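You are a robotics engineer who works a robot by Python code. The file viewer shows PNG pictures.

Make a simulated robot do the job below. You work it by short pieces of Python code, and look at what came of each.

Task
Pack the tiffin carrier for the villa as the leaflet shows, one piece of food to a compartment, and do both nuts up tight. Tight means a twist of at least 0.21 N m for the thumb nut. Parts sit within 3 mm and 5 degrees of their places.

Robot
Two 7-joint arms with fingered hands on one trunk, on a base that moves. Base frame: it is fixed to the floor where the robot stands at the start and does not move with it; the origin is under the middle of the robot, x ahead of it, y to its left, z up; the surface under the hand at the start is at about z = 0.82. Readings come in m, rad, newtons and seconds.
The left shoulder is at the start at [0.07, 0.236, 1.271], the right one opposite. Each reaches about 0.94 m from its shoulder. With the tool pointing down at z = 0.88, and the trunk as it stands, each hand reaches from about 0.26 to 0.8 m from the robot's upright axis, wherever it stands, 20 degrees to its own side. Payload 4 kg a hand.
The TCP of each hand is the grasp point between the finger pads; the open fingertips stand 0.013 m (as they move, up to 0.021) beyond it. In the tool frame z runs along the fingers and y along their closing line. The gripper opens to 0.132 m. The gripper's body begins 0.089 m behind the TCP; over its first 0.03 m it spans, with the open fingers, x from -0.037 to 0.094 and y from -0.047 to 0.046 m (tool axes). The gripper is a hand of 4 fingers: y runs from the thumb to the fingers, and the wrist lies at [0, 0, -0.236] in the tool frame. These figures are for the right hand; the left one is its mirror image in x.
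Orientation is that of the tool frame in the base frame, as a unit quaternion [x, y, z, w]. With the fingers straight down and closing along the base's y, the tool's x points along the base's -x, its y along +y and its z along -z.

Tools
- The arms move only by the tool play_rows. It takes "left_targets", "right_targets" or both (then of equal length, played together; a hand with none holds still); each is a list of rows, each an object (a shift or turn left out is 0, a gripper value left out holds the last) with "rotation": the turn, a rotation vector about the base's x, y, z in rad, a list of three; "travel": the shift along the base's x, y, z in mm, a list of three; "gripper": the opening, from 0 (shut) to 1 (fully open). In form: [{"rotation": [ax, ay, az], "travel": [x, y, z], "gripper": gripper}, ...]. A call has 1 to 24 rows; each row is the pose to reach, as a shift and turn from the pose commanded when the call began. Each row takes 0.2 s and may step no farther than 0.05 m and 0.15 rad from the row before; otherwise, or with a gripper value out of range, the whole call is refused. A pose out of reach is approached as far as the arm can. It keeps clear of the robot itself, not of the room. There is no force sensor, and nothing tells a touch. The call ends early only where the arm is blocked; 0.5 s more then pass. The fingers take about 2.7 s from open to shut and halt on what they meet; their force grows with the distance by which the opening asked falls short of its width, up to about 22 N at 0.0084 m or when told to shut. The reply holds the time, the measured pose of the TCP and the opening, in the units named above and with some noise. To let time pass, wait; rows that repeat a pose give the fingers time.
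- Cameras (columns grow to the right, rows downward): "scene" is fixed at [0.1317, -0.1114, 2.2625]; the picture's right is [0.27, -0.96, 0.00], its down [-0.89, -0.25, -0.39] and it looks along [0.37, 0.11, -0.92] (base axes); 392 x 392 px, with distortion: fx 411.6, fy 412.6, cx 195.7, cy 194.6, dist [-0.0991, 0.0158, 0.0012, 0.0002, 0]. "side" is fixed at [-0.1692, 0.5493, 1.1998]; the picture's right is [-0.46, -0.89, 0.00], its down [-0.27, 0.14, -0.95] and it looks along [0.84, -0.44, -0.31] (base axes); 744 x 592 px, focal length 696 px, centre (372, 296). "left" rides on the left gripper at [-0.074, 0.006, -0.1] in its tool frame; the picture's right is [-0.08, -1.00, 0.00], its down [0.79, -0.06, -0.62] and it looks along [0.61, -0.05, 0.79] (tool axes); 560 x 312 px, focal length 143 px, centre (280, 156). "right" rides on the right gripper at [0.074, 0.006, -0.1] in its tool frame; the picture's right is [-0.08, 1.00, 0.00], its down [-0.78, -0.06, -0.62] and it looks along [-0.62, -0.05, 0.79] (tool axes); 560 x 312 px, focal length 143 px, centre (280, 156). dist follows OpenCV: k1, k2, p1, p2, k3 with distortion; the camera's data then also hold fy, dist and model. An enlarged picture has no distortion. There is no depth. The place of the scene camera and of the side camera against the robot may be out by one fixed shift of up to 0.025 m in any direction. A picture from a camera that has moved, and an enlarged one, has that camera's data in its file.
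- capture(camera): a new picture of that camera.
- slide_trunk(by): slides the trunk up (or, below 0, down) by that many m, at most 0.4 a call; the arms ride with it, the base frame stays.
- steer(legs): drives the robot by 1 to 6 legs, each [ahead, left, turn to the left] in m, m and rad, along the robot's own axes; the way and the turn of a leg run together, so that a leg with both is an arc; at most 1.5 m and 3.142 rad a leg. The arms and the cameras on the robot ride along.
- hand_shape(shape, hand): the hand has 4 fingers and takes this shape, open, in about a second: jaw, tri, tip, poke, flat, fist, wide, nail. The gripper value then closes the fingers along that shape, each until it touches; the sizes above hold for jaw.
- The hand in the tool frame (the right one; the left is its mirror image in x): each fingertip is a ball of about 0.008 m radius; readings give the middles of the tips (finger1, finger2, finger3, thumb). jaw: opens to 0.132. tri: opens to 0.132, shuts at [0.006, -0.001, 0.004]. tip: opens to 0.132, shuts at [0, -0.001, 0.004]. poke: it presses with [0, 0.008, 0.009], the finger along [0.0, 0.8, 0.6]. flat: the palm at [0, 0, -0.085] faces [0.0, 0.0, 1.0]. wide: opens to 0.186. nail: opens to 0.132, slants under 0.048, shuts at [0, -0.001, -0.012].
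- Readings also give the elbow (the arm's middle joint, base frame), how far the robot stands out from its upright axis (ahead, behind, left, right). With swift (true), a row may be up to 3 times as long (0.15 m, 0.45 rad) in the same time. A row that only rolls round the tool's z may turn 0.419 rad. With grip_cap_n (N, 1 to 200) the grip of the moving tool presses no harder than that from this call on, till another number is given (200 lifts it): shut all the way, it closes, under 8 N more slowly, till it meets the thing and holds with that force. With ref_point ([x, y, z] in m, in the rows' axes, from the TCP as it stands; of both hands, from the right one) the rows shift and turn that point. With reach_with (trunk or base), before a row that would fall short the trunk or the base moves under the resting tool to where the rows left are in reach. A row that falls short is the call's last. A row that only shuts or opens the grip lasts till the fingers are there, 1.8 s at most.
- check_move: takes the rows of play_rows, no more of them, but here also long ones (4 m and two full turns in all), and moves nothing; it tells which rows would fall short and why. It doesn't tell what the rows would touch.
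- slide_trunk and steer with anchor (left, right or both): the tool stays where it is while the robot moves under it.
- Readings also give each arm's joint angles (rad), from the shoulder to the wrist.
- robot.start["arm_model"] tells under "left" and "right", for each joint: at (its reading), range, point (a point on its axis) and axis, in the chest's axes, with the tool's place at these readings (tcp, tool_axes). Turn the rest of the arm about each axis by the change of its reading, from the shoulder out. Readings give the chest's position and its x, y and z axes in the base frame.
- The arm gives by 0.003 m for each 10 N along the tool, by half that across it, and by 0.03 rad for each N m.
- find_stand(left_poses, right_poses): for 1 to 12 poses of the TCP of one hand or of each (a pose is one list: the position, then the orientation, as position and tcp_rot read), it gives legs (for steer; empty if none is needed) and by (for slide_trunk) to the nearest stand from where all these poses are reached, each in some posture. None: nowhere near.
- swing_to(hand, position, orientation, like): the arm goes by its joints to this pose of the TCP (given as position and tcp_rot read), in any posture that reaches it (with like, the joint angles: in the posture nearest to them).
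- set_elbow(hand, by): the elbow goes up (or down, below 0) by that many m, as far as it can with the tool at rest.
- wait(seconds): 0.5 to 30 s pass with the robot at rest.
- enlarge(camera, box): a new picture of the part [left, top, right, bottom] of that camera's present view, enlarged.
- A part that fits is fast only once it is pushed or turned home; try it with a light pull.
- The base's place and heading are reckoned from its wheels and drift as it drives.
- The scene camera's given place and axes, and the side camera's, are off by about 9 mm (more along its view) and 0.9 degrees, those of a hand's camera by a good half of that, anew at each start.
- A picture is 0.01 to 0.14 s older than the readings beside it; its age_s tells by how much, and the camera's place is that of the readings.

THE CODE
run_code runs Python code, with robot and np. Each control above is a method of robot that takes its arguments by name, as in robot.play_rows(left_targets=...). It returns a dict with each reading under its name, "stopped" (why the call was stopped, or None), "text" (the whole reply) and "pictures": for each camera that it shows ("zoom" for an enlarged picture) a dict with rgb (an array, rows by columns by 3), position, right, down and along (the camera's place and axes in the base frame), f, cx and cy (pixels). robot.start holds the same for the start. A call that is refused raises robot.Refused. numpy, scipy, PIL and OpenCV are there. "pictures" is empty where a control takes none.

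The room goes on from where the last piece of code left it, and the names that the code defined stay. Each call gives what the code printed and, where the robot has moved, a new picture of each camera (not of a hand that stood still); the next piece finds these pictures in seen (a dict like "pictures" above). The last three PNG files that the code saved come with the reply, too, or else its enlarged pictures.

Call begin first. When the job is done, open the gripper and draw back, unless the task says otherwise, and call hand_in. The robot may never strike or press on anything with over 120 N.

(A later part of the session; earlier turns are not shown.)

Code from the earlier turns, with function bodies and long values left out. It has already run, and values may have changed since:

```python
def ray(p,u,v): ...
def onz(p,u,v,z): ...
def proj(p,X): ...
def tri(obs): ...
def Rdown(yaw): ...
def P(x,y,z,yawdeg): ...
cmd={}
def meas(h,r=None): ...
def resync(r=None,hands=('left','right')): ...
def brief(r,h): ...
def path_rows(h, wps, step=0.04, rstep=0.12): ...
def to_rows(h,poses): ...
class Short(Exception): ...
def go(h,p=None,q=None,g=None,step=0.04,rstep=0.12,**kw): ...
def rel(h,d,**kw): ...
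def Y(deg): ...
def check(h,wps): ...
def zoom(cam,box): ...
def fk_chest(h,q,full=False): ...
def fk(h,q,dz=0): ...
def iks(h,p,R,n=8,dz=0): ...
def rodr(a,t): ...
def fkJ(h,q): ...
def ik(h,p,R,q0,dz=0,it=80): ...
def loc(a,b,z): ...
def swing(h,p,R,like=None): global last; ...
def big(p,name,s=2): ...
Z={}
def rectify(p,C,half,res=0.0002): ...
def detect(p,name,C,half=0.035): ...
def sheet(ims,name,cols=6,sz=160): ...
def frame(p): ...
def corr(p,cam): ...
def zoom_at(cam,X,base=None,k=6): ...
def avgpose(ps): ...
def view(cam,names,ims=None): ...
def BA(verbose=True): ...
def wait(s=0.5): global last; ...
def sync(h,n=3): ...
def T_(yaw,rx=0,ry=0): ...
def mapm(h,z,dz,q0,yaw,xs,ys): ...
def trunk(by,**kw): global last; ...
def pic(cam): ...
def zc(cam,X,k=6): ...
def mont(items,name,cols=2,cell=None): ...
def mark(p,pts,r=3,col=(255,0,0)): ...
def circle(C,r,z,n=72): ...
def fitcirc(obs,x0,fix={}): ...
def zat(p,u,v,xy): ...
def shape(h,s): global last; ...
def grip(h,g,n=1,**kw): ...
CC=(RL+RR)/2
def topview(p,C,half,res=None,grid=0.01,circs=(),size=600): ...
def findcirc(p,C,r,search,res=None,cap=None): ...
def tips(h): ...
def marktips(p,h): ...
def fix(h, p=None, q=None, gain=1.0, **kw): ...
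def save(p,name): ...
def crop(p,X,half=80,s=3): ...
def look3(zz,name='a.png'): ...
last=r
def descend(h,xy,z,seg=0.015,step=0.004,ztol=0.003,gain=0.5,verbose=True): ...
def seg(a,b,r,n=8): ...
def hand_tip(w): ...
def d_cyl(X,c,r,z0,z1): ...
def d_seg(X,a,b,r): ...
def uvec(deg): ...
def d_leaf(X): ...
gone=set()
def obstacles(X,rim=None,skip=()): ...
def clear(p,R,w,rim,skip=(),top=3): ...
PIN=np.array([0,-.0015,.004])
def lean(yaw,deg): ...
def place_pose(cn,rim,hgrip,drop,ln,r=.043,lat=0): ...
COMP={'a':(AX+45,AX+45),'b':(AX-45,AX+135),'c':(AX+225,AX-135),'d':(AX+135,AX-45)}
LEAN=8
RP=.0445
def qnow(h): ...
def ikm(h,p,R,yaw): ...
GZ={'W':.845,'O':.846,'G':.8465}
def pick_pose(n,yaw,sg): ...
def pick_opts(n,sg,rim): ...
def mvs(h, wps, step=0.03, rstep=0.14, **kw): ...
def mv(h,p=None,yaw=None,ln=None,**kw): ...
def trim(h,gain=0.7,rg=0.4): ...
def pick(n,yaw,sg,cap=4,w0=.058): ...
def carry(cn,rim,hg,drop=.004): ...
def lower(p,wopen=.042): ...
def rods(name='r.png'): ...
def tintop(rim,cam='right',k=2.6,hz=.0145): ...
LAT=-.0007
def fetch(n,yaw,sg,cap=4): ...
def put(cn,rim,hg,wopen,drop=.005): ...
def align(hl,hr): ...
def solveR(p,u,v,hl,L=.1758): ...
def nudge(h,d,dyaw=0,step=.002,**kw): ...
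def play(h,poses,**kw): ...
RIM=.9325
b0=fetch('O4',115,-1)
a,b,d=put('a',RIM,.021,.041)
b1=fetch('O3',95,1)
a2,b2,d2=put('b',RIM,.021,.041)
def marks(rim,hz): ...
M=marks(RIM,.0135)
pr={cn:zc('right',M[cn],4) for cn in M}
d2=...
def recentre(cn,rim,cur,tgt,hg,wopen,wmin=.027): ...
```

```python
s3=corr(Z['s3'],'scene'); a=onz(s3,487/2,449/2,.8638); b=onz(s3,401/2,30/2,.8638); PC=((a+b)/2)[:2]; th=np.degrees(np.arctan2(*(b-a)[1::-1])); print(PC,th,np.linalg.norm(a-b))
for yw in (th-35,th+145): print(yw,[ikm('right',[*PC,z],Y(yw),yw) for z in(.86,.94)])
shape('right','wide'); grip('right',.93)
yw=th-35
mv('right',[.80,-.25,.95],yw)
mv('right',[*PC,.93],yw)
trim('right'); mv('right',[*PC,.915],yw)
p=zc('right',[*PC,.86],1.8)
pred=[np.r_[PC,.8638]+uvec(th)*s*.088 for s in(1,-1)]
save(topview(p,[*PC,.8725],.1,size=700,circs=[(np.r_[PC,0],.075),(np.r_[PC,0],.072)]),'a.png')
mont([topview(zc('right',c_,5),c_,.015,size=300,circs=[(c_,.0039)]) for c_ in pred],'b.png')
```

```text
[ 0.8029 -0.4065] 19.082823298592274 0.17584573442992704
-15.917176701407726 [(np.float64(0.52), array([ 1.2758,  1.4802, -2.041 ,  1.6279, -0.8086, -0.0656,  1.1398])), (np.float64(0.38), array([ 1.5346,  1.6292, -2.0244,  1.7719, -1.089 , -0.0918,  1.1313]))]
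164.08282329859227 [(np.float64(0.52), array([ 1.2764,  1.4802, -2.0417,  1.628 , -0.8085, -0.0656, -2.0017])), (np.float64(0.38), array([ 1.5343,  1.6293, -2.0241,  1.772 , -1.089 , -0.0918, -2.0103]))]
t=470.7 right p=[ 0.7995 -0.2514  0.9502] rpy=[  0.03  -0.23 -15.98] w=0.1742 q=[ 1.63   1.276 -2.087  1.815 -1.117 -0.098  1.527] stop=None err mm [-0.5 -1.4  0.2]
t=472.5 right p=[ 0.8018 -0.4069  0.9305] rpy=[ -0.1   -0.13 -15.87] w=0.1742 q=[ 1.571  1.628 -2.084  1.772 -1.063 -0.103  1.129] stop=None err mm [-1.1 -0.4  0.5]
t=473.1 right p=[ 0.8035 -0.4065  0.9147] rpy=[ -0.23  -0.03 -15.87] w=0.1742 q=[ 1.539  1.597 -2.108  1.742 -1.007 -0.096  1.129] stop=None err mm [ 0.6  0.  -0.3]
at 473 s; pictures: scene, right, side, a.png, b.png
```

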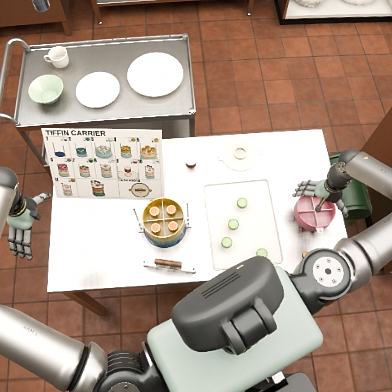

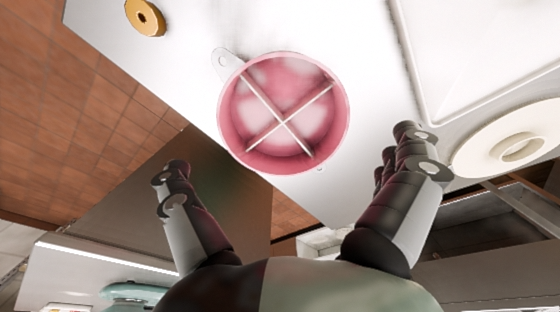

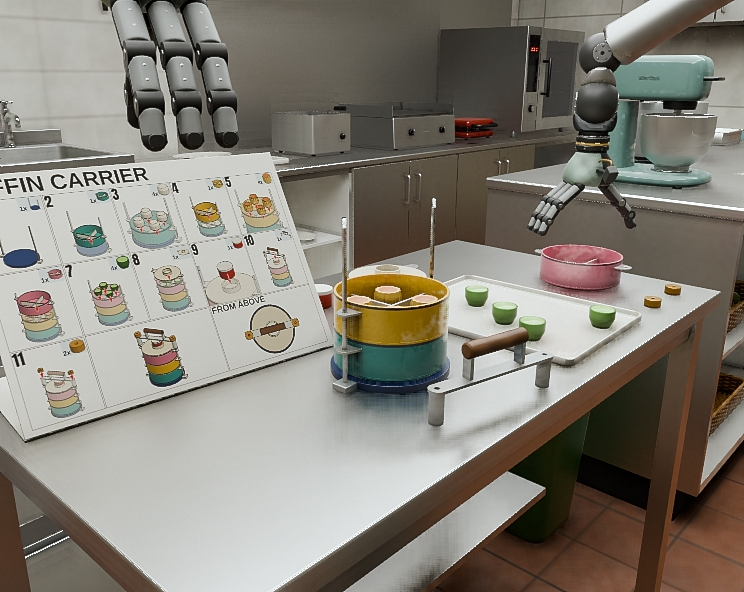

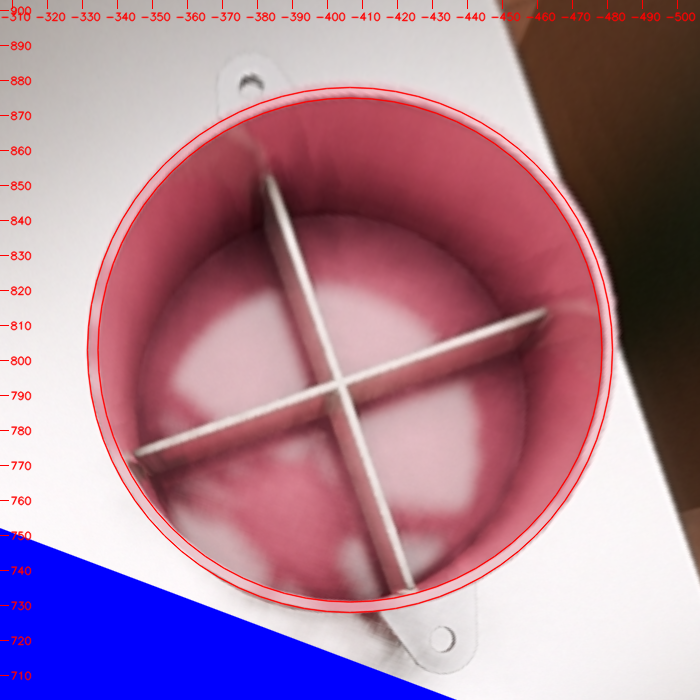

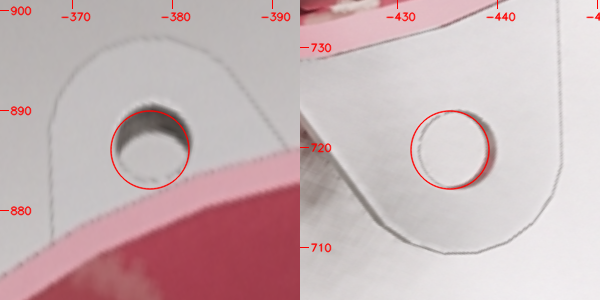

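```python
PC=PC+[.0003,-.0005]
trim('right'); mv('right',[*PC,.88],step=.012,verbose=False)
trim('right',.5); mv('right',[*PC,.861],step=.007)
grip('right',0.84,1,grip_cap_n=20); print(last['right_grip_width'])
grip('right',0.70,4); print(last['right_grip_width'],last['right_fingertips'])
rel('right',[0,0,0.02],step=0.005); assert .14<last['right_grip_width']<.152
gone.add('pink')
mvs('right',[([*PC,.94],None,None),([.80,-.16,1.0],50,None),([.78,-.06,1.10],76.2,None),([CC[0],CC[1],1.10],76.2,None)],step=.025,rstep=.1)
mv('left',[.565,.33,1.13],90)
trim('right'); mv('right',[CC[0],CC[1],1.07],step=.015,verbose=False)
trim('right',.5); mv('right',[CC[0],CC[1],1.049],step=.01); wait(.5)
D=look3(1.047)
```

```text
t=475.1 right p=[ 0.8032 -0.4067  0.8584] rpy=[  0.31   0.27 -15.87] w=0.1742 q=[ 1.405  1.485 -2.18   1.637 -0.794 -0.058  1.143] stop=None err mm [-0.   0.3 -2.6]
0.1548
0.1472 [[0.0231, 0.0797, 0.0026], [0.001, 0.0817, -0.0003], [-0.0232, 0.0787, 0.0024], [-0.0004, -0.0806, 0.0003]]
t=478.7 right p=[ 0.8029 -0.4082  0.8807] rpy=[  0.21   0.15 -15.98] w=0.147 q=[ 1.442  1.534 -2.138  1.681 -0.873 -0.073  1.133] stop=None err mm [-0.3 -1.2 -0.3]
t=486.5 right p=[0.5991 0.1256 1.099 ] rpy=[ 0.07  0.09 75.87] w=0.1481 q=[ 1.892  0.222 -1.983  1.63  -1.211  0.291  0.808] stop=None err mm [-2.2  1.4 -1. ]
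t=488.4 left p=[0.5653 0.3288 1.131 ] rpy=[ 0.32  0.   89.76] w=0.1703 q=[ 1.894  0.262 -2.065  1.203 -1.3    0.435 -1.388] stop=None err mm [ 0.3 -1.2  1. ]
t=490.4 right p=[0.6005 0.1252 1.0491] rpy=[-0.14 -0.18 76.35] w=0.147 q=[ 1.81   0.197 -2.035  1.604 -1.147  0.213  0.799] stop=None err mm [-0.8  1.   0.1]
at 491 s; pictures: scene, right, left, side, a.png
```

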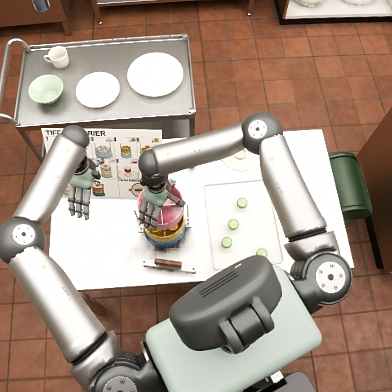

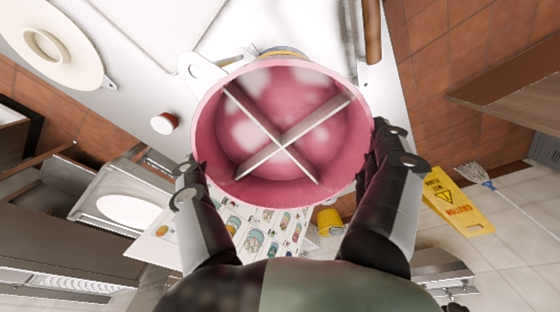

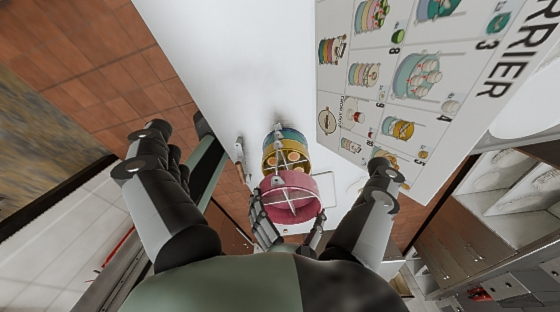

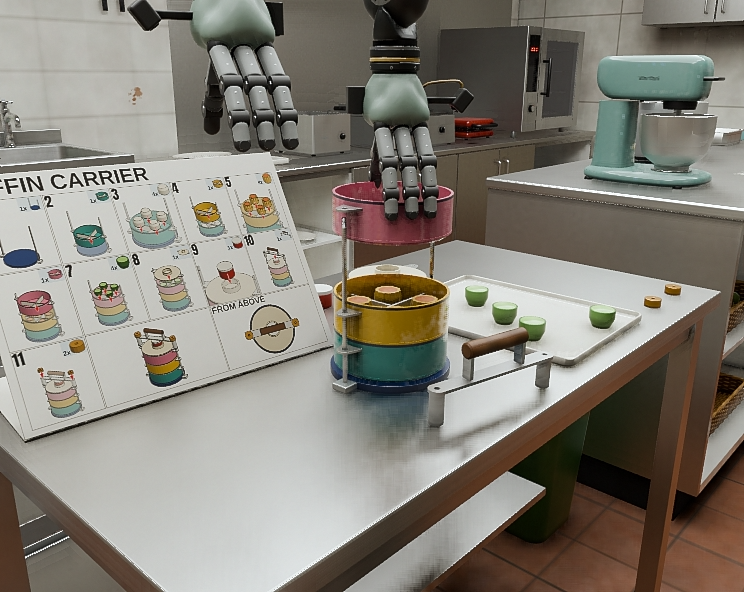

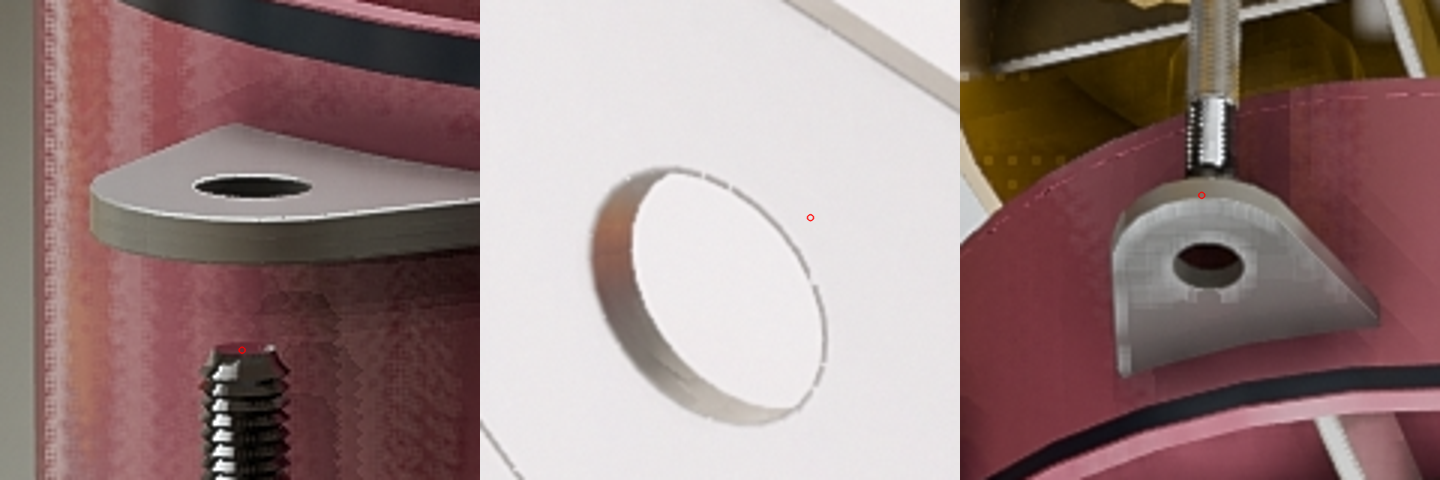

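```python
hl,e=tri([(D['s'],250,186),(D['l'],241,265)]); print(e)
c1,a1=align(hl,onz(D['r'],228,297,hl[2])); c2,a2=align(hl,onz(D['r'],228,297,hl[2]+.0015))
nudge('right',[*(-c2*1000*.8),-5],-a2*.7); wait(.5)
D=look3(1.044)
```

```text
[np.float64(0.0003577390086074), np.float64(0.0003577390086072736)]
L [ 0.09 -0.39 10.29] R [-0.18  1.4  10.49] dist 174.1 centre [-0.05  0.5 ] turn 0.13
L [ 0.09 -0.39 10.29] R [-0.99  1.46 11.99] dist 173.76 centre [-0.45  0.53] turn -0.11
t=491.8 right p=[0.6025 0.1252 1.0437] rpy=[-0.14 -0.18 76.35] w=0.147 q=[ 1.801  0.197 -2.039  1.599 -1.141  0.206  0.796] stop=None err mm [ 0.9  1.4 -0.3]
at 492 s; pictures: scene, right, side, a.png
```

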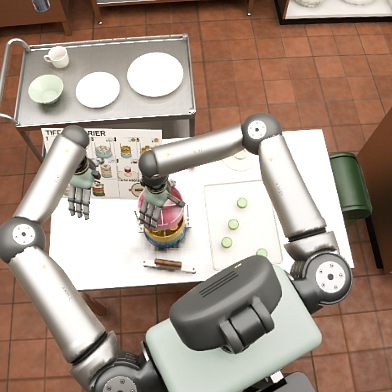

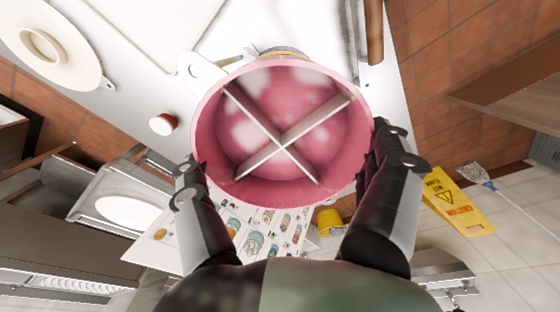

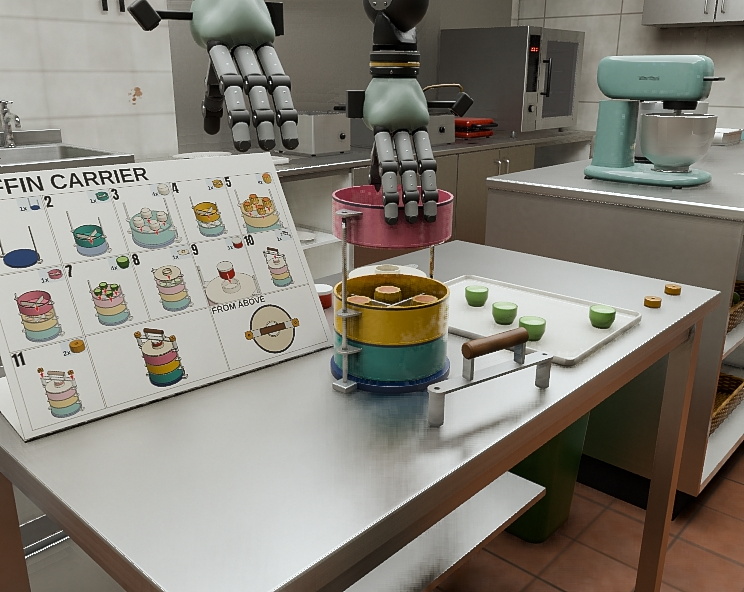

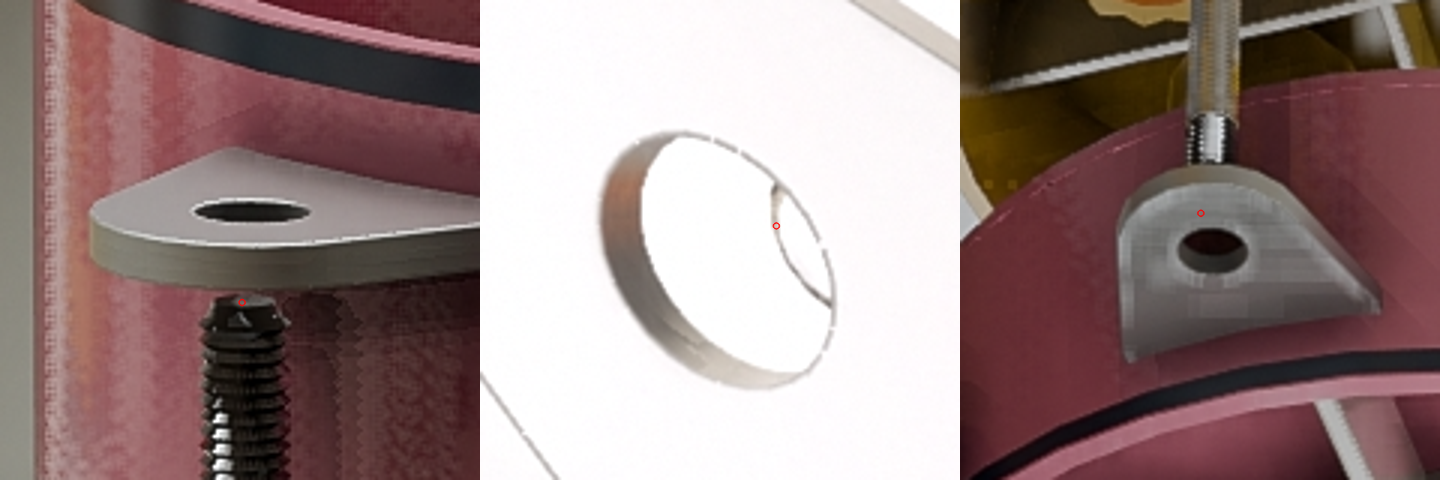

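```python
nudge('right',[0,.2,-6],step=.0015)
if abs(meas('right')[0][2]-cmd['right'][0][2])<.002: nudge('right',[0,0,-5],step=.0015)
wait(.5)
D=look3(1.036)
```

```text
t=493.7 right p=[0.6018 0.1262 1.0391] rpy=[-0.21 -0.27 76.35] w=0.1473 q=[ 1.791  0.195 -2.044  1.593 -1.136  0.197  0.794] stop=None err mm [0.2 2.2 1.1]
t=494.8 right p=[0.6017 0.1244 1.0337] rpy=[-0.21 -0.27 76.35] w=0.1473 q=[ 1.782  0.194 -2.047  1.588 -1.131  0.19   0.792] stop=None err mm [0.1 0.4 0.7]
at 495 s; pictures: scene, right, side, a.png
```

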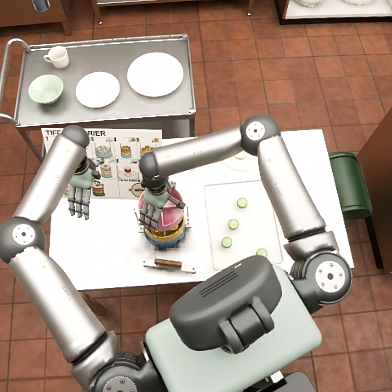

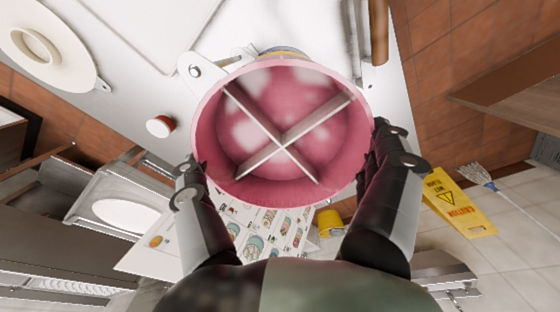

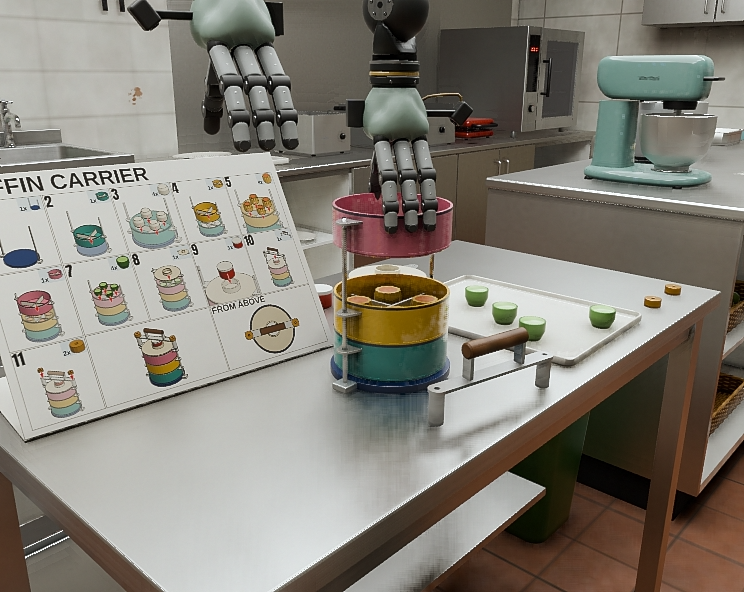

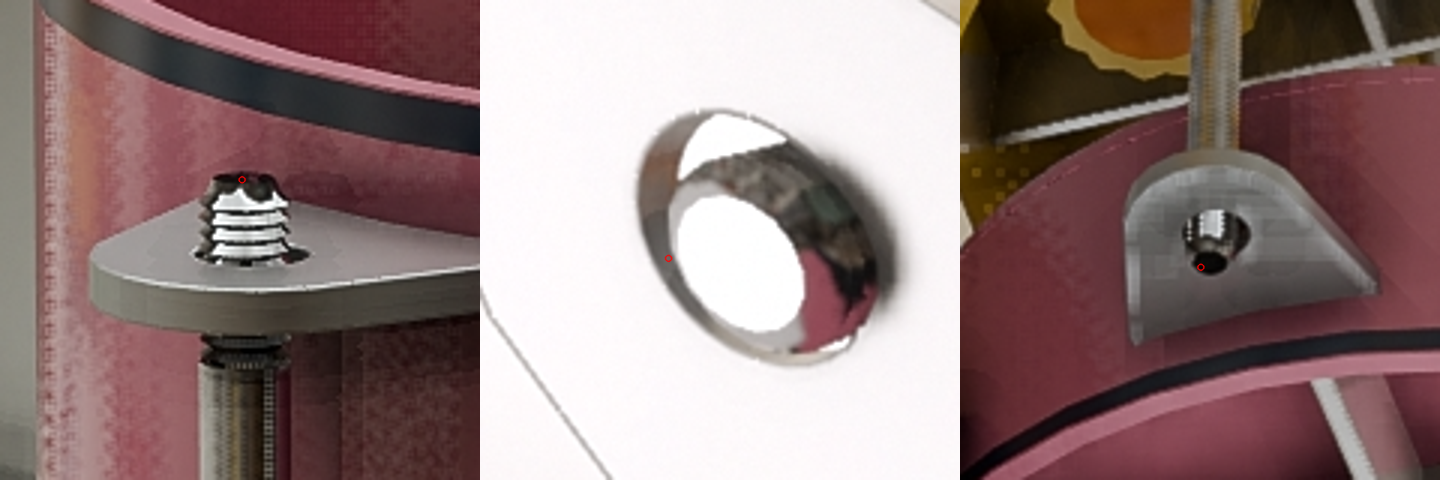

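```python
nudge('right',[-.3,.6,0]); wait(.5)
ok=True; xs_=[]
for i in range(4):
    nudge('right',[0,0,-3],step=.0012); xs_.append(meas('right')[0][:2])
    if meas('right')[0][2]-cmd['right'][0][2]>.0022: ok=False; break
D=look3(1.026)
XY=np.mean(xs_,0); print(XY,ok)
if ok:
    ok=descend('right',XY,0.980,gain=.25)
    ok=ok and descend('right',XY,0.964,seg=0.003,step=0.0015,ztol=0.002,gain=.15)
    save(zc('side',[CC[0],CC[1],.92],4),'b.png')
```

```text
t=496.0 right p=[0.6012 0.1255 1.0318] rpy=[-0.21 -0.27 76.35] w=0.1473 q=[ 1.78   0.19  -2.046  1.588 -1.131  0.19   0.794] stop=None err mm [-0.1  0.9 -1.2]
t=497.2 right p=[0.6013 0.1251 1.0305] rpy=[-0.21 -0.27 76.35] w=0.1473 q=[ 1.775  0.19  -2.049  1.585 -1.129  0.187  0.791] stop=None err mm [-0.   0.5  0.5]
t=498.0 right p=[0.6011 0.1253 1.0286] rpy=[-0.21 -0.27 76.35] w=0.1473 q=[ 1.77   0.188 -2.051  1.58  -1.126  0.183  0.789] stop=None err mm [-0.2  0.7  1.6]
t=498.8 right p=[0.6013 0.1248 1.0255] rpy=[-0.21 -0.27 76.35] w=0.1469 q=[ 1.765  0.188 -2.053  1.578 -1.124  0.178  0.789] stop=None err mm [-0.   0.2  1.5]
t=499.6 right p=[0.6022 0.1244 1.022 ] rpy=[-0.21 -0.27 76.35] w=0.1469 q=[ 1.759  0.187 -2.056  1.574 -1.121  0.175  0.785] stop=None err mm [ 0.9 -0.2  1. ]
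[0.6015 0.1249] True
[0.6006 0.1254 1.0086] zerr 2.6 w 0.1469
[0.6011 0.1263 0.9913] zerr 0.3 w 0.1469
[0.6016 0.125  0.9806] zerr 0.6 w 0.1469
[0.6015 0.1249 0.9779] zerr 0.9 w 0.1469
[0.6021 0.1238 0.9736] zerr -0.4 w 0.1469
[0.6011 0.1247 0.9714] zerr 0.4 w 0.1469
[0.6007 0.1245 0.9706] zerr 2.6 w 0.1469
blocked
at 506 s; pictures: scene, right, side, a.png, b.png
```

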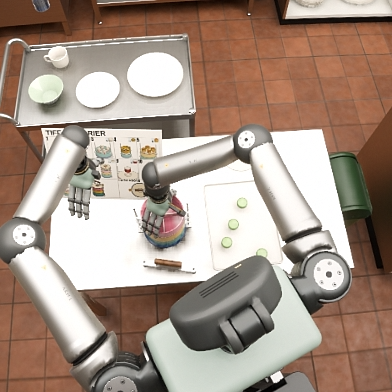

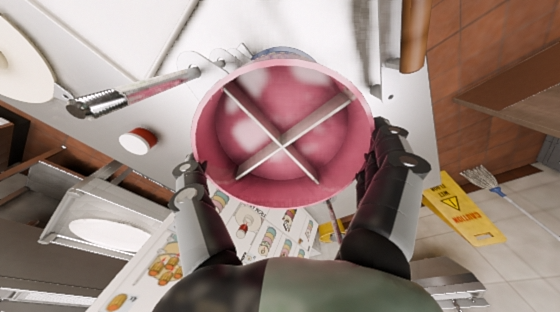

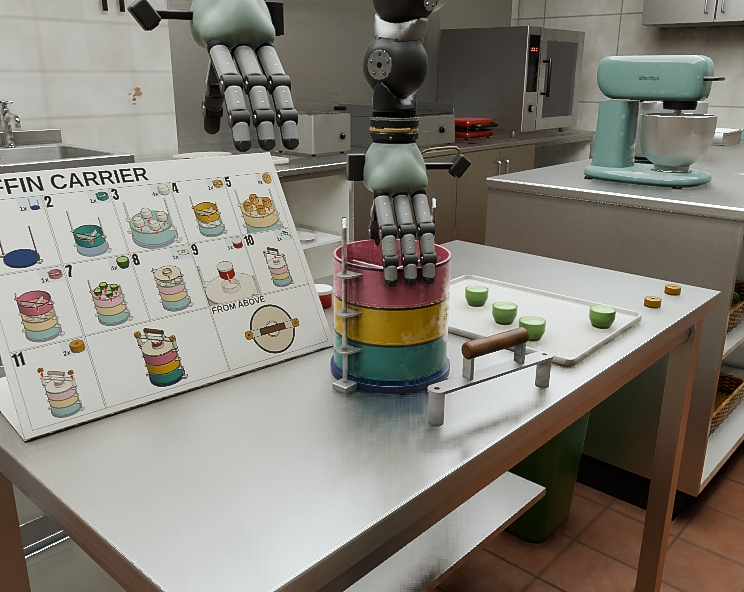

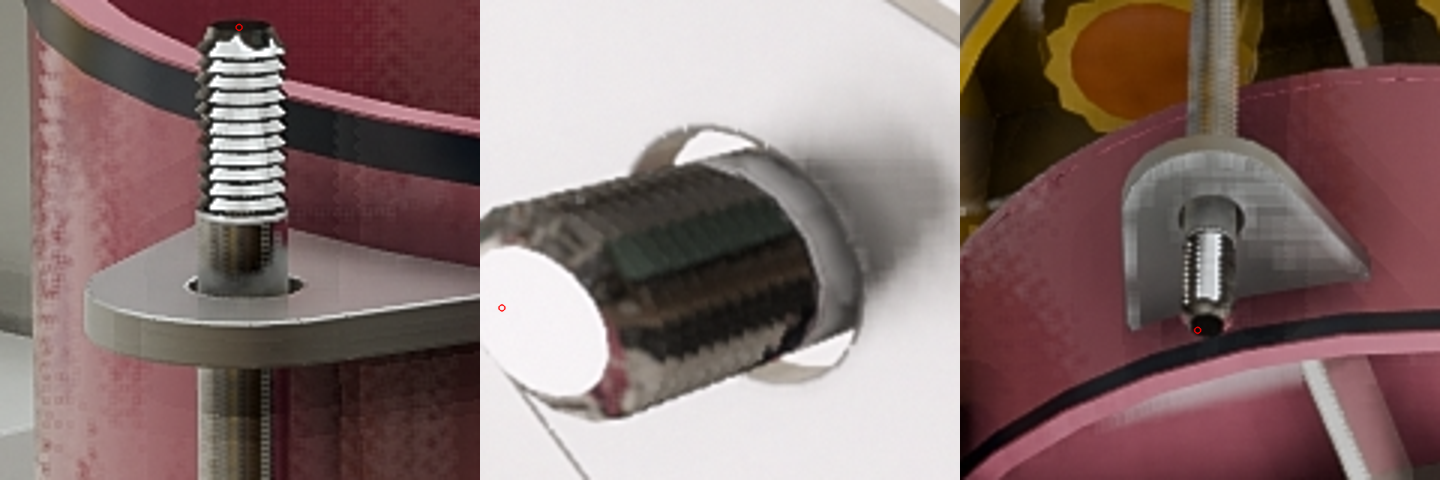

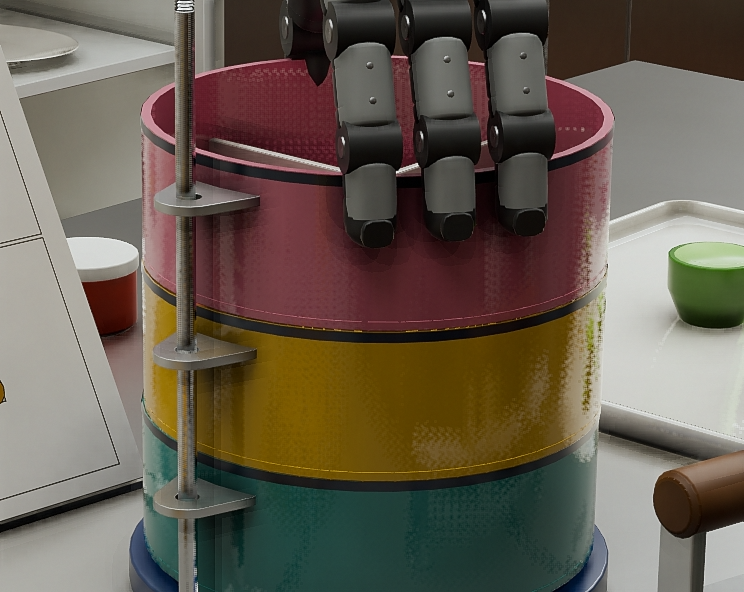

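```python
nudge('right',[0,0,2])
grip('right',0.91,2); print(last['right_grip_width'])
mv('right',[CC[0],CC[1],1.10],verbose=False)
mv('left',[.40,.44,1.15],90)
mv('right',[.70,-.05,1.10])
shape('right','tip'); grip('right',.06/.132)
RIM=.9805
ps=zc('side',[CC[0],CC[1],.94],4.5)
rods('b.png')
save(mark(ps,np.r_[circle(CC,.075,RIM),circle(CC,.075,.9325)],1.2),'a.png')
GZ['G']=.847; RP=.044; LAT=-.0003
for n in ['G1','G2','G3','G4']:
    for sg in(1,-1): print(n,sg,[o for o in pick_opts(n,sg,RIM) if o[1]>14 and o[3]>.15])
for cn in COMP:
    p,R,sg,yaw=place_pose(cn,RIM,.022,.006,LEAN,RP,LAT); print(cn,clear(p,R,.038,RIM),clear(p,R,.044,RIM))
```

```text
t=506.8 right p=[0.6007 0.1246 0.9706] rpy=[ 0.27 -0.21 76.44] w=0.1469 q=[ 1.677  0.159 -2.112  1.513 -1.047  0.131  0.763] stop=None err mm [-0.7  0.2  0.6]
0.1702
t=511.9 left p=[0.3991 0.4417 1.15  ] rpy=[-0.    0.16 89.68] w=0.1703 q=[ 2.039  0.716 -2.164  1.47  -1.33   0.374 -1.614] stop=None err mm [-0.9  1.7  0. ]
t=513.9 right p=[ 0.6999 -0.05    1.1016] rpy=[-0.23 -0.11 76.51] w=0.1703 q=[ 2.009  0.754 -2.11   1.988 -1.232  0.188  0.583] stop=None err mm [-0.1  0.   1.6]
G1 1 [(-30, 54.3, 'lid', 0.44), (-20, 64.8, 'G2', 0.43), (-10, 71.0, 'G2', 0.41), (0, 67.2, 'G2', 0.39), (10, 60.8, 'G2', 0.38), (20, 54.3, 'G2', 0.37), (30, 41.8, 'G2', 0.35), (40, 26.8, 'G2', 0.34), (120, 15.3, 'G2', 0.32), (130, 29.0, 'G2', 0.33), (140, 42.0, 'G2', 0.33), (150, 54.2, 'G2', 0.34), (160, 65.3, 'G2', 0.36), (170, 71.5, 'G2', 0.38), (180, 65.6, 'G2', 0.39), (190, 58.2, 'G2', 0.42), (200, 50.8, 'G2', 0.44), (210, 43.5, 'G2', 0.46), (220, 36.7, 'G2', 0.48), (230, 30.8, 'G2', 0.39), (240, 26.3, 'G2', 0.22)]
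G1 -1 [(-30, 55.7, 'G2', 0.34), (-20, 63.1, 'G2', 0.36), (-10, 70.3, 'G2', 0.38), (0, 67.4, 'G2', 0.39), (10, 58.3, 'G2', 0.41), (20, 46.2, 'G2', 0.44), (30, 33.3, 'G2', 0.46), (40, 20.0, 'G2', 0.48), (120, 21.7, 'G2', 0.49), (130, 36.8, 'G2', 0.48), (140, 51.4, 'G2', 0.46), (150, 58.5, 'G2', 0.44), (160, 65.0, 'G2', 0.43), (170, 71.2, 'G2', 0.41), (180, 66.9, 'G2', 0.39), (190, 60.5, 'G2', 0.38), (200, 54.1, 'G2', 0.37), (210, 47.7, 'G2', 0.36), (220, 41.5, 'G2', 0.35), (230, 35.6, 'G2', 0.35), (240, 29.9, 'G2', 0.29)]
G2 1 [(-30, 39.6, 'G3', 0.45), (-20, 46.0, 'G3', 0.44), (-10, 52.1, 'G3', 0.42), (0, 49.7, 'RR', 0.41), (10, 45.4, 'G3', 0.39), (20, 39.0, 'G3', 0.38), (30, 32.5, 'G3', 0.37), (40, 25.9, 'G3', 0.35), (50, 18.6, 'G3', 0.34), (120, 15.8, 'G3', 0.31), (130, 19.9, 'G4', 0.31), (140, 19.8, 'G4', 0.31), (150, 20.5, 'G4', 0.32), (160, 15.4, 'G4', 0.32), (170, 20.5, 'G4', 0.34), (180, 33.2, 'G4', 0.35), (190, 44.5, 'G3', 0.37), (200, 37.4, 'G3', 0.39), (210, 30.2, 'G3', 0.41), (220, 23.4, 'G3', 0.41)]
G2 -1 [(-30, 38.3, 'G3', 0.31), (-20, 45.4, 'G3', 0.32), (-10, 51.8, 'G3', 0.33), (0, 48.7, 'RR', 0.35), (10, 45.6, 'G3', 0.37), (20, 38.8, 'G3', 0.39), (30, 30.8, 'G3', 0.41), (40, 22.6, 'G3', 0.41), (50, 14.8, 'G3', 0.41), (120, 19.6, 'G3', 0.49), (130, 15.8, 'G4', 0.48), (140, 18.1, 'G4', 0.47), (150, 21.4, 'G4', 0.45), (160, 19.0, 'G4', 0.44), (170, 25.5, 'G4', 0.42), (180, 38.7, 'G4', 0.41), (190, 45.1, 'G3', 0.39), (200, 38.7, 'G3', 0.38), (210, 32.3, 'G3', 0.37), (220, 20.0, 'G1', 0.35)]
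G3 1 [(-30, 39.8, 'G2', 0.39), (-20, 43.8, 'RR', 0.41), (-10, 46.4, 'RR', 0.42), (0, 41.8, 'RR', 0.41), (10, 44.5, 'G2', 0.4), (20, 37.4, 'G2', 0.39), (30, 30.2, 'G2', 0.37), (40, 23.4, 'G2', 0.36), (50, 17.4, 'G2', 0.35), (110, 14.7, 'G2', 0.31), (120, 20.6, 'G2', 0.31), (130, 26.7, 'G2', 0.3), (140, 30.7, 'G4', 0.3), (150, 15.5, 'G4', 0.3), (210, 20.9, 'G4', 0.28), (220, 25.9, 'G2', 0.27), (230, 18.6, 'G2', 0.27)]
G3 -1 [(-30, 39.8, 'G2', 0.24), (-20, 44.2, 'RR', 0.29), (-10, 45.4, 'RR', 0.31), (0, 43.0, 'RR', 0.31), (10, 45.1, 'G2', 0.3), (20, 38.7, 'G2', 0.29), (30, 32.3, 'G2', 0.28), (40, 25.9, 'G2', 0.27), (50, 19.8, 'G2', 0.27), (60, 14.1, 'G2', 0.27), (120, 18.1, 'G2', 0.33), (130, 24.3, 'G2', 0.35), (140, 24.7, 'G4', 0.37), (210, 27.0, 'G4', 0.37), (220, 22.6, 'G2', 0.36), (230, 14.8, 'G2', 0.35)]
G4 1 [(-30, 15.5, 'G3', 0.19), (30, 20.9, 'G3', 0.23), (40, 38.4, 'G3', 0.22), (50, 55.2, 'G3', 0.22), (60, 70.3, 'G3', 0.21), (70, 84.1, 'G3', 0.2), (80, 95.1, 'G3', 0.19), (90, 97.5, 'G2', 0.18), (100, 89.9, 'G2', 0.17), (110, 83.1, 'G2', 0.16)]
G4 -1 [(130, 78.9, 'G2', 0.16), (140, 73.6, 'G3', 0.17), (150, 67.7, 'G3', 0.19), (160, 62.7, 'G3', 0.2), (170, 59.3, 'G3', 0.21), (180, 57.8, 'G3', 0.22), (190, 58.5, 'G3', 0.22), (200, 61.4, 'G3', 0.23), (210, 66.2, 'G3', 0.23), (220, 72.5, 'G3', 0.23), (230, 79.7, 'G3', 0.22), (240, 83.0, 'G2', 0.22)]
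a [(2.6, 'wall'), (3.8, 'div0'), (4.2, 'div90')] [(1.4, 'wall'), (2.3, 'div0'), (2.5, 'div90')]
b [(2.6, 'wall'), (3.8, 'div0'), (4.2, 'div90')] [(1.4, 'wall'), (2.3, 'div0'), (2.5, 'div90')]
c [(2.6, 'wall'), (3.8, 'div0'), (4.2, 'div90')] [(1.4, 'wall'), (2.3, 'div0'), (2.5, 'div90')]
d [(2.6, 'wall'), (3.8, 'div0'), (4.2, 'div90')] [(1.4, 'wall'), (2.3, 'div0'), (2.5, 'div90')]
at 517 s; pictures: scene, right, left, side, b.png, a.png
```

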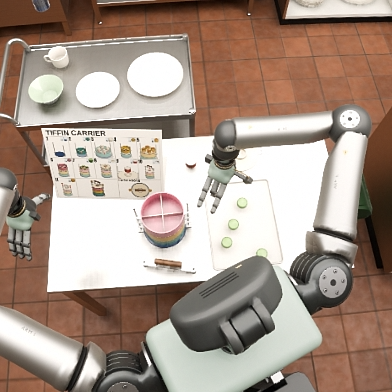

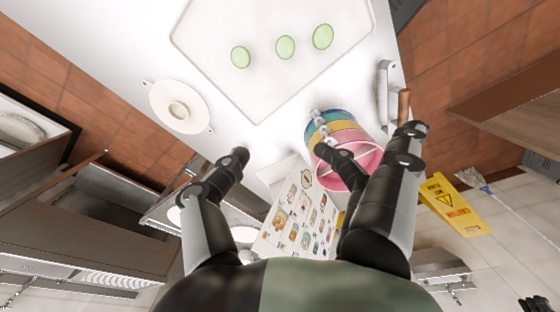

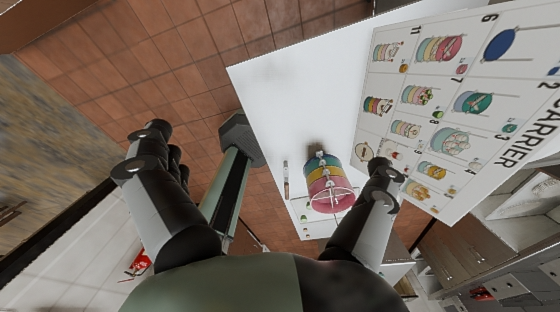

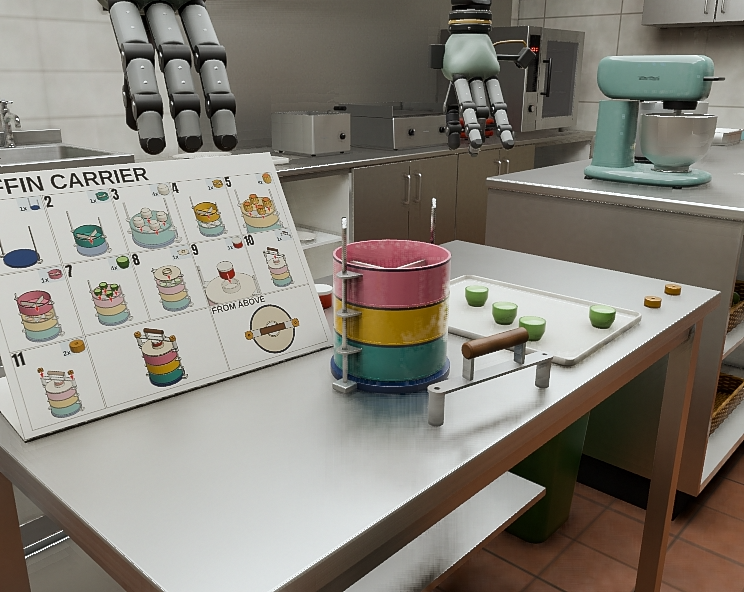

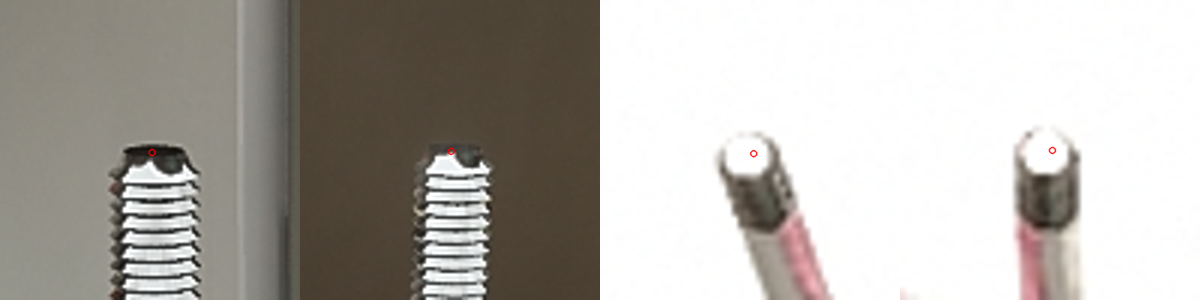

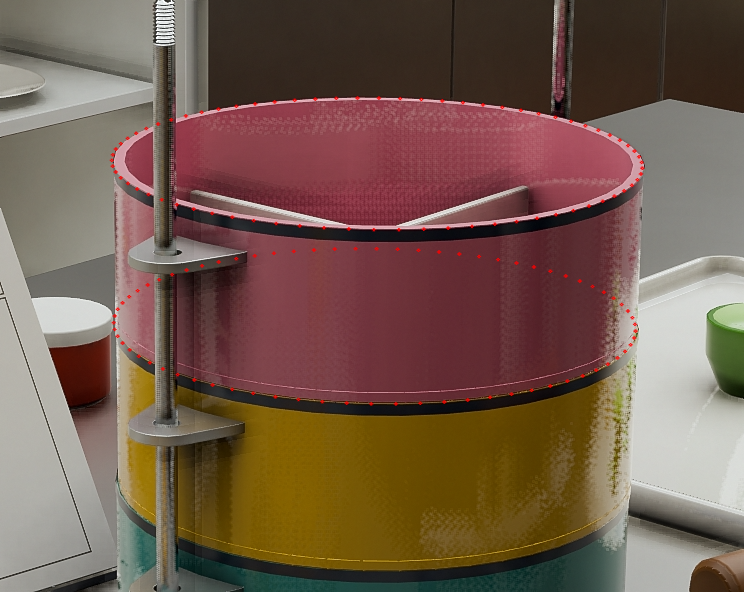

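```python
b0=fetch('G3',-10,-1)
a,b,d=put('c',RIM,.022,.044,.006)
b1=fetch('G4',60,1)
a2,b2,d2=put('d',RIM,.022,.044,.006)
mont([b0,b,d,b1,b2,d2],'a.png',3)
```

```text
t=524.9 right p=[ 0.5941 -0.1118  0.8501] rpy=[ -0.21  -7.96 -10.22] w=0.0578 q=[ 1.354  0.621 -2.157  2.007 -1.068 -0.557  2.258] stop=None err mm [-1.1 -0.2 -0.9]
held 0.0348 [-0.0005, 0.0247, 0.0048] [0.0004, -0.0278, 0.0047]
t=535.1 right p=[0.6406 0.1076 1.0062] rpy=[  0.07  -7.96 -24.31] w=0.0348 q=[ 1.765  0.159 -2.122  1.541 -1.169  0.122  2.519] stop=None err mm [-0.9 -0.1 -0.3]
t=537.2 right p=[0.6406 0.1083 0.968 ] rpy=[ -0.06  -8.1  -23.72] w=0.0348 q=[ 1.709  0.131 -2.173  1.494 -1.112  0.093  2.506] stop=None err mm [-0.9  0.6  0. ]
w 0.0348 -> 0.042 [0.001, 0.0292, 0.0058] [-0.0002, -0.0311, 0.0043]
t=550.4 right p=[ 0.5843 -0.2427  0.8514] rpy=[-0.19  7.92 60.  ] w=0.057 q=[ 1.316  1.004 -2.187  2.121 -0.998 -0.438  0.712] stop=None err mm [-1.2  1.1  0.4]
held 0.0378 [-0.0005, 0.0251, 0.0055] [-0.0006, -0.0285, 0.0031]
t=560.1 right p=[0.5831 0.0851 1.0072] rpy=[ 0.04  8.05 66.11] w=0.0378 q=[ 1.763  0.176 -2.091  1.6   -1.159  0.29   0.981] stop=None err mm [0.5 0.2 0.7]
t=562.3 right p=[0.5838 0.0844 0.9679] rpy=[-0.03  8.11 66.52] w=0.0378 q=[ 1.689  0.157 -2.124  1.546 -1.121  0.243  0.951] stop=None err mm [ 1.2 -0.5 -0.1]
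w 0.0378 -> 0.0437 [0.0, 0.0292, 0.0053] [0.0003, -0.0306, 0.003]
at 567 s; pictures: scene, right, side, a.png
```

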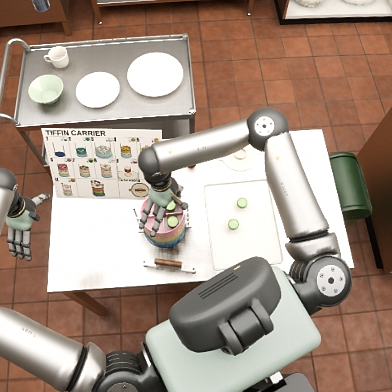

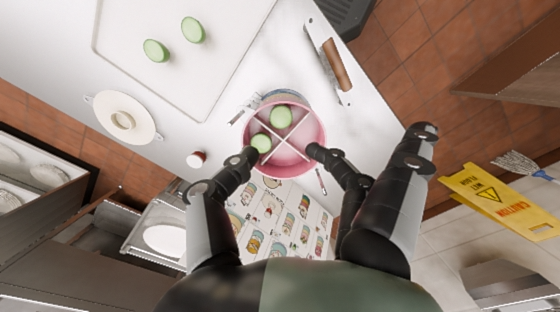

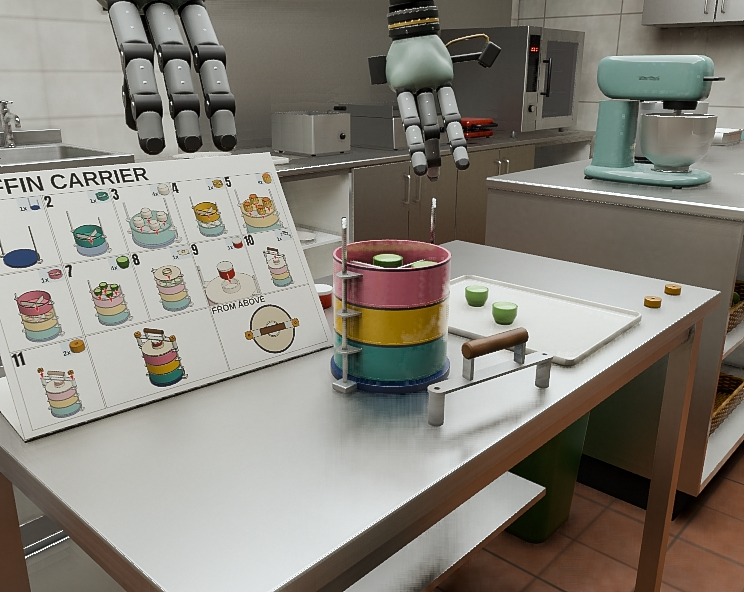

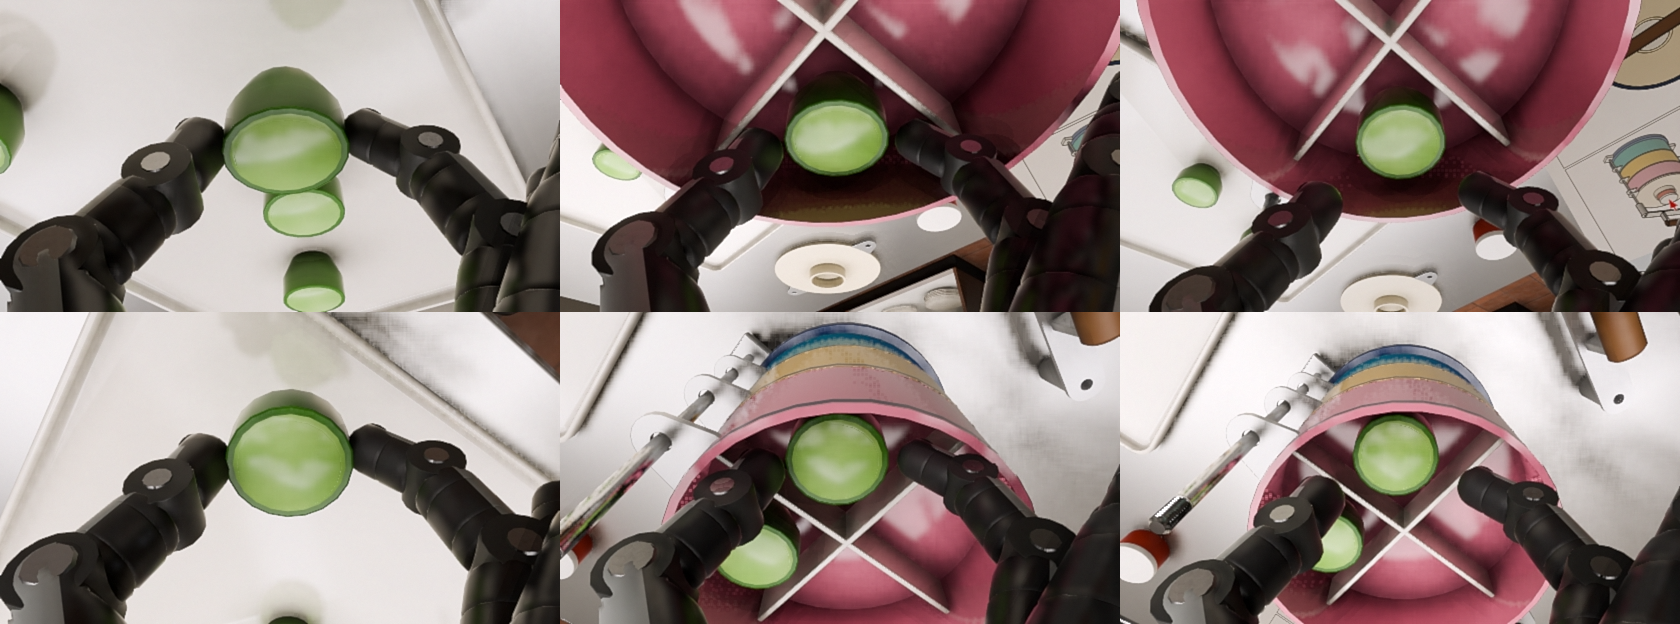

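```python
b0=fetch('G1',160,-1)
a,b,d=put('a',RIM,.022,.044,.006)
b1=fetch('G2',195,1)
a2,b2,d2=put('b',RIM,.022,.044,.006)
mont([b0,b,d,b1,b2,d2],'a.png',3)
mv('right',[CC[0],CC[1]-.05,1.11],250,0)
M=marks(RIM,.0145)
pr={cn:zc('right',M[cn],3) for cn in M}
mvs('right',[([.72,-.08,1.09],150,None),([.80,-.14,1.0],60,None)])
for cn in M:
    ps=zc('scene',M[cn]); d1,_=detect(pr[cn],'G',M[cn],.025); d2,_=detect(ps,'G',M[cn],.025)
    if d1 and d2: X,e=tri([(pr[cn],*d1[0]),(ps,*d2[0])]); print(cn,np.round((X-M[cn])*1000,1),np.round(np.array(e)*1000,1))
    for p_,d_ in((pr[cn],d1),(ps,d2)):
        if d_: print('    ',cn,np.round((onz(p_,*d_[0],M[cn][2])-M[cn])*1000,1))
save(tintop(RIM,'scene',5,.0145),'b.png')
```

```text
t=575.0 right p=[ 0.7602 -0.1358  0.8492] rpy=[  0.02  -8.04 160.02] w=0.0571 q=[ 1.412  0.88  -2.14   1.522 -0.85   0.066 -1.412] stop=None err mm [-1.4 -0.2 -1.8]
held 0.0352 [0.0005, 0.0243, 0.0048] [-0.0007, -0.0281, 0.0043]
t=584.6 right p=[0.5619 0.1406 1.0071] rpy=[  0.17  -8.05 156.26] w=0.0344 q=[ 1.637  0.225 -1.932  1.555 -1.112  0.154 -0.651] stop=None err mm [ 0.9 -0.1  0.6]
t=586.9 right p=[0.559  0.1386 0.9683] rpy=[ -0.13  -7.76 156.31] w=0.0344 q=[ 1.571  0.202 -1.967  1.508 -1.068  0.103 -0.677] stop=None err mm [-2.  -2.1  0.3]
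w 0.0344 -> 0.0421 [-0.0002, 0.03, 0.0067] [0.0005, -0.0309, 0.0044]
t=598.9 right p=[ 0.6694 -0.1214  0.8532] rpy=[   0.09    7.74 -165.02] w=0.0562 q=[ 1.375  0.817 -2.155  1.92  -0.897 -0.499 -1.653] stop=None err mm [0.2 0.7 2.2]
held 0.0351 [-0.0003, 0.0254, 0.0048] [-0.0006, -0.0284, 0.0035]
t=609.2 right p=[0.6199 0.1627 1.0055] rpy=[  -0.15    8.17 -113.81] w=0.0348 q=[ 1.737  0.185 -2.077  1.532 -1.012  0.063 -2.201] stop=None err mm [-0.  -0.8 -1. ]
t=611.4 right p=[0.6191 0.1633 0.9689] rpy=[   0.04    8.05 -113.89] w=0.0348 q=[ 1.667  0.161 -2.11   1.478 -0.969  0.028 -2.225] stop=None err mm [-0.8 -0.2  0.9]
w 0.0348 -> 0.0423 [0.001, 0.0286, 0.0059] [-0.0008, -0.0312, 0.0041]
t=616.8 right p=[0.6012 0.0729 1.1111] rpy=[  -0.28    0.2  -110.36] w=0.0424 q=[ 1.948  0.356 -1.99   1.841 -1.201  0.262 -2.162] stop=None err mm [-0.1 -1.3  1.1]
t=623.3 right p=[ 0.8012 -0.1396  1.0008] rpy=[ 0.07  0.36 59.75] w=0.0424 q=[ 1.733  0.998 -2.072  1.742 -1.199  0.026  0.415] stop=None err mm [1.2 0.4 0.8]
a [-0.4 -2.1 -0.9] [0.6 0.6]
     a [-0.4 -1.5  0. ]
     a [-0.5 -2.8  0. ]
b [-0.4 -0.3 -0.2] [0.6 0.6]
     b [-0.6  0.3  0. ]
     b [-0.3 -0.9  0. ]
c [-2.   1.4 -1.8] [0.7 0.7]
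     c [-2.5  2.2  0. ]
     c [-2.2  0.7  0. ]
d [-0.8 -2.  -1.7] [0.9 0.9]
     d [-1.  -0.7  0. ]
     d [-0.8 -3.   0. ]
at 623 s; pictures: scene, right, side, a.png, b.png
```

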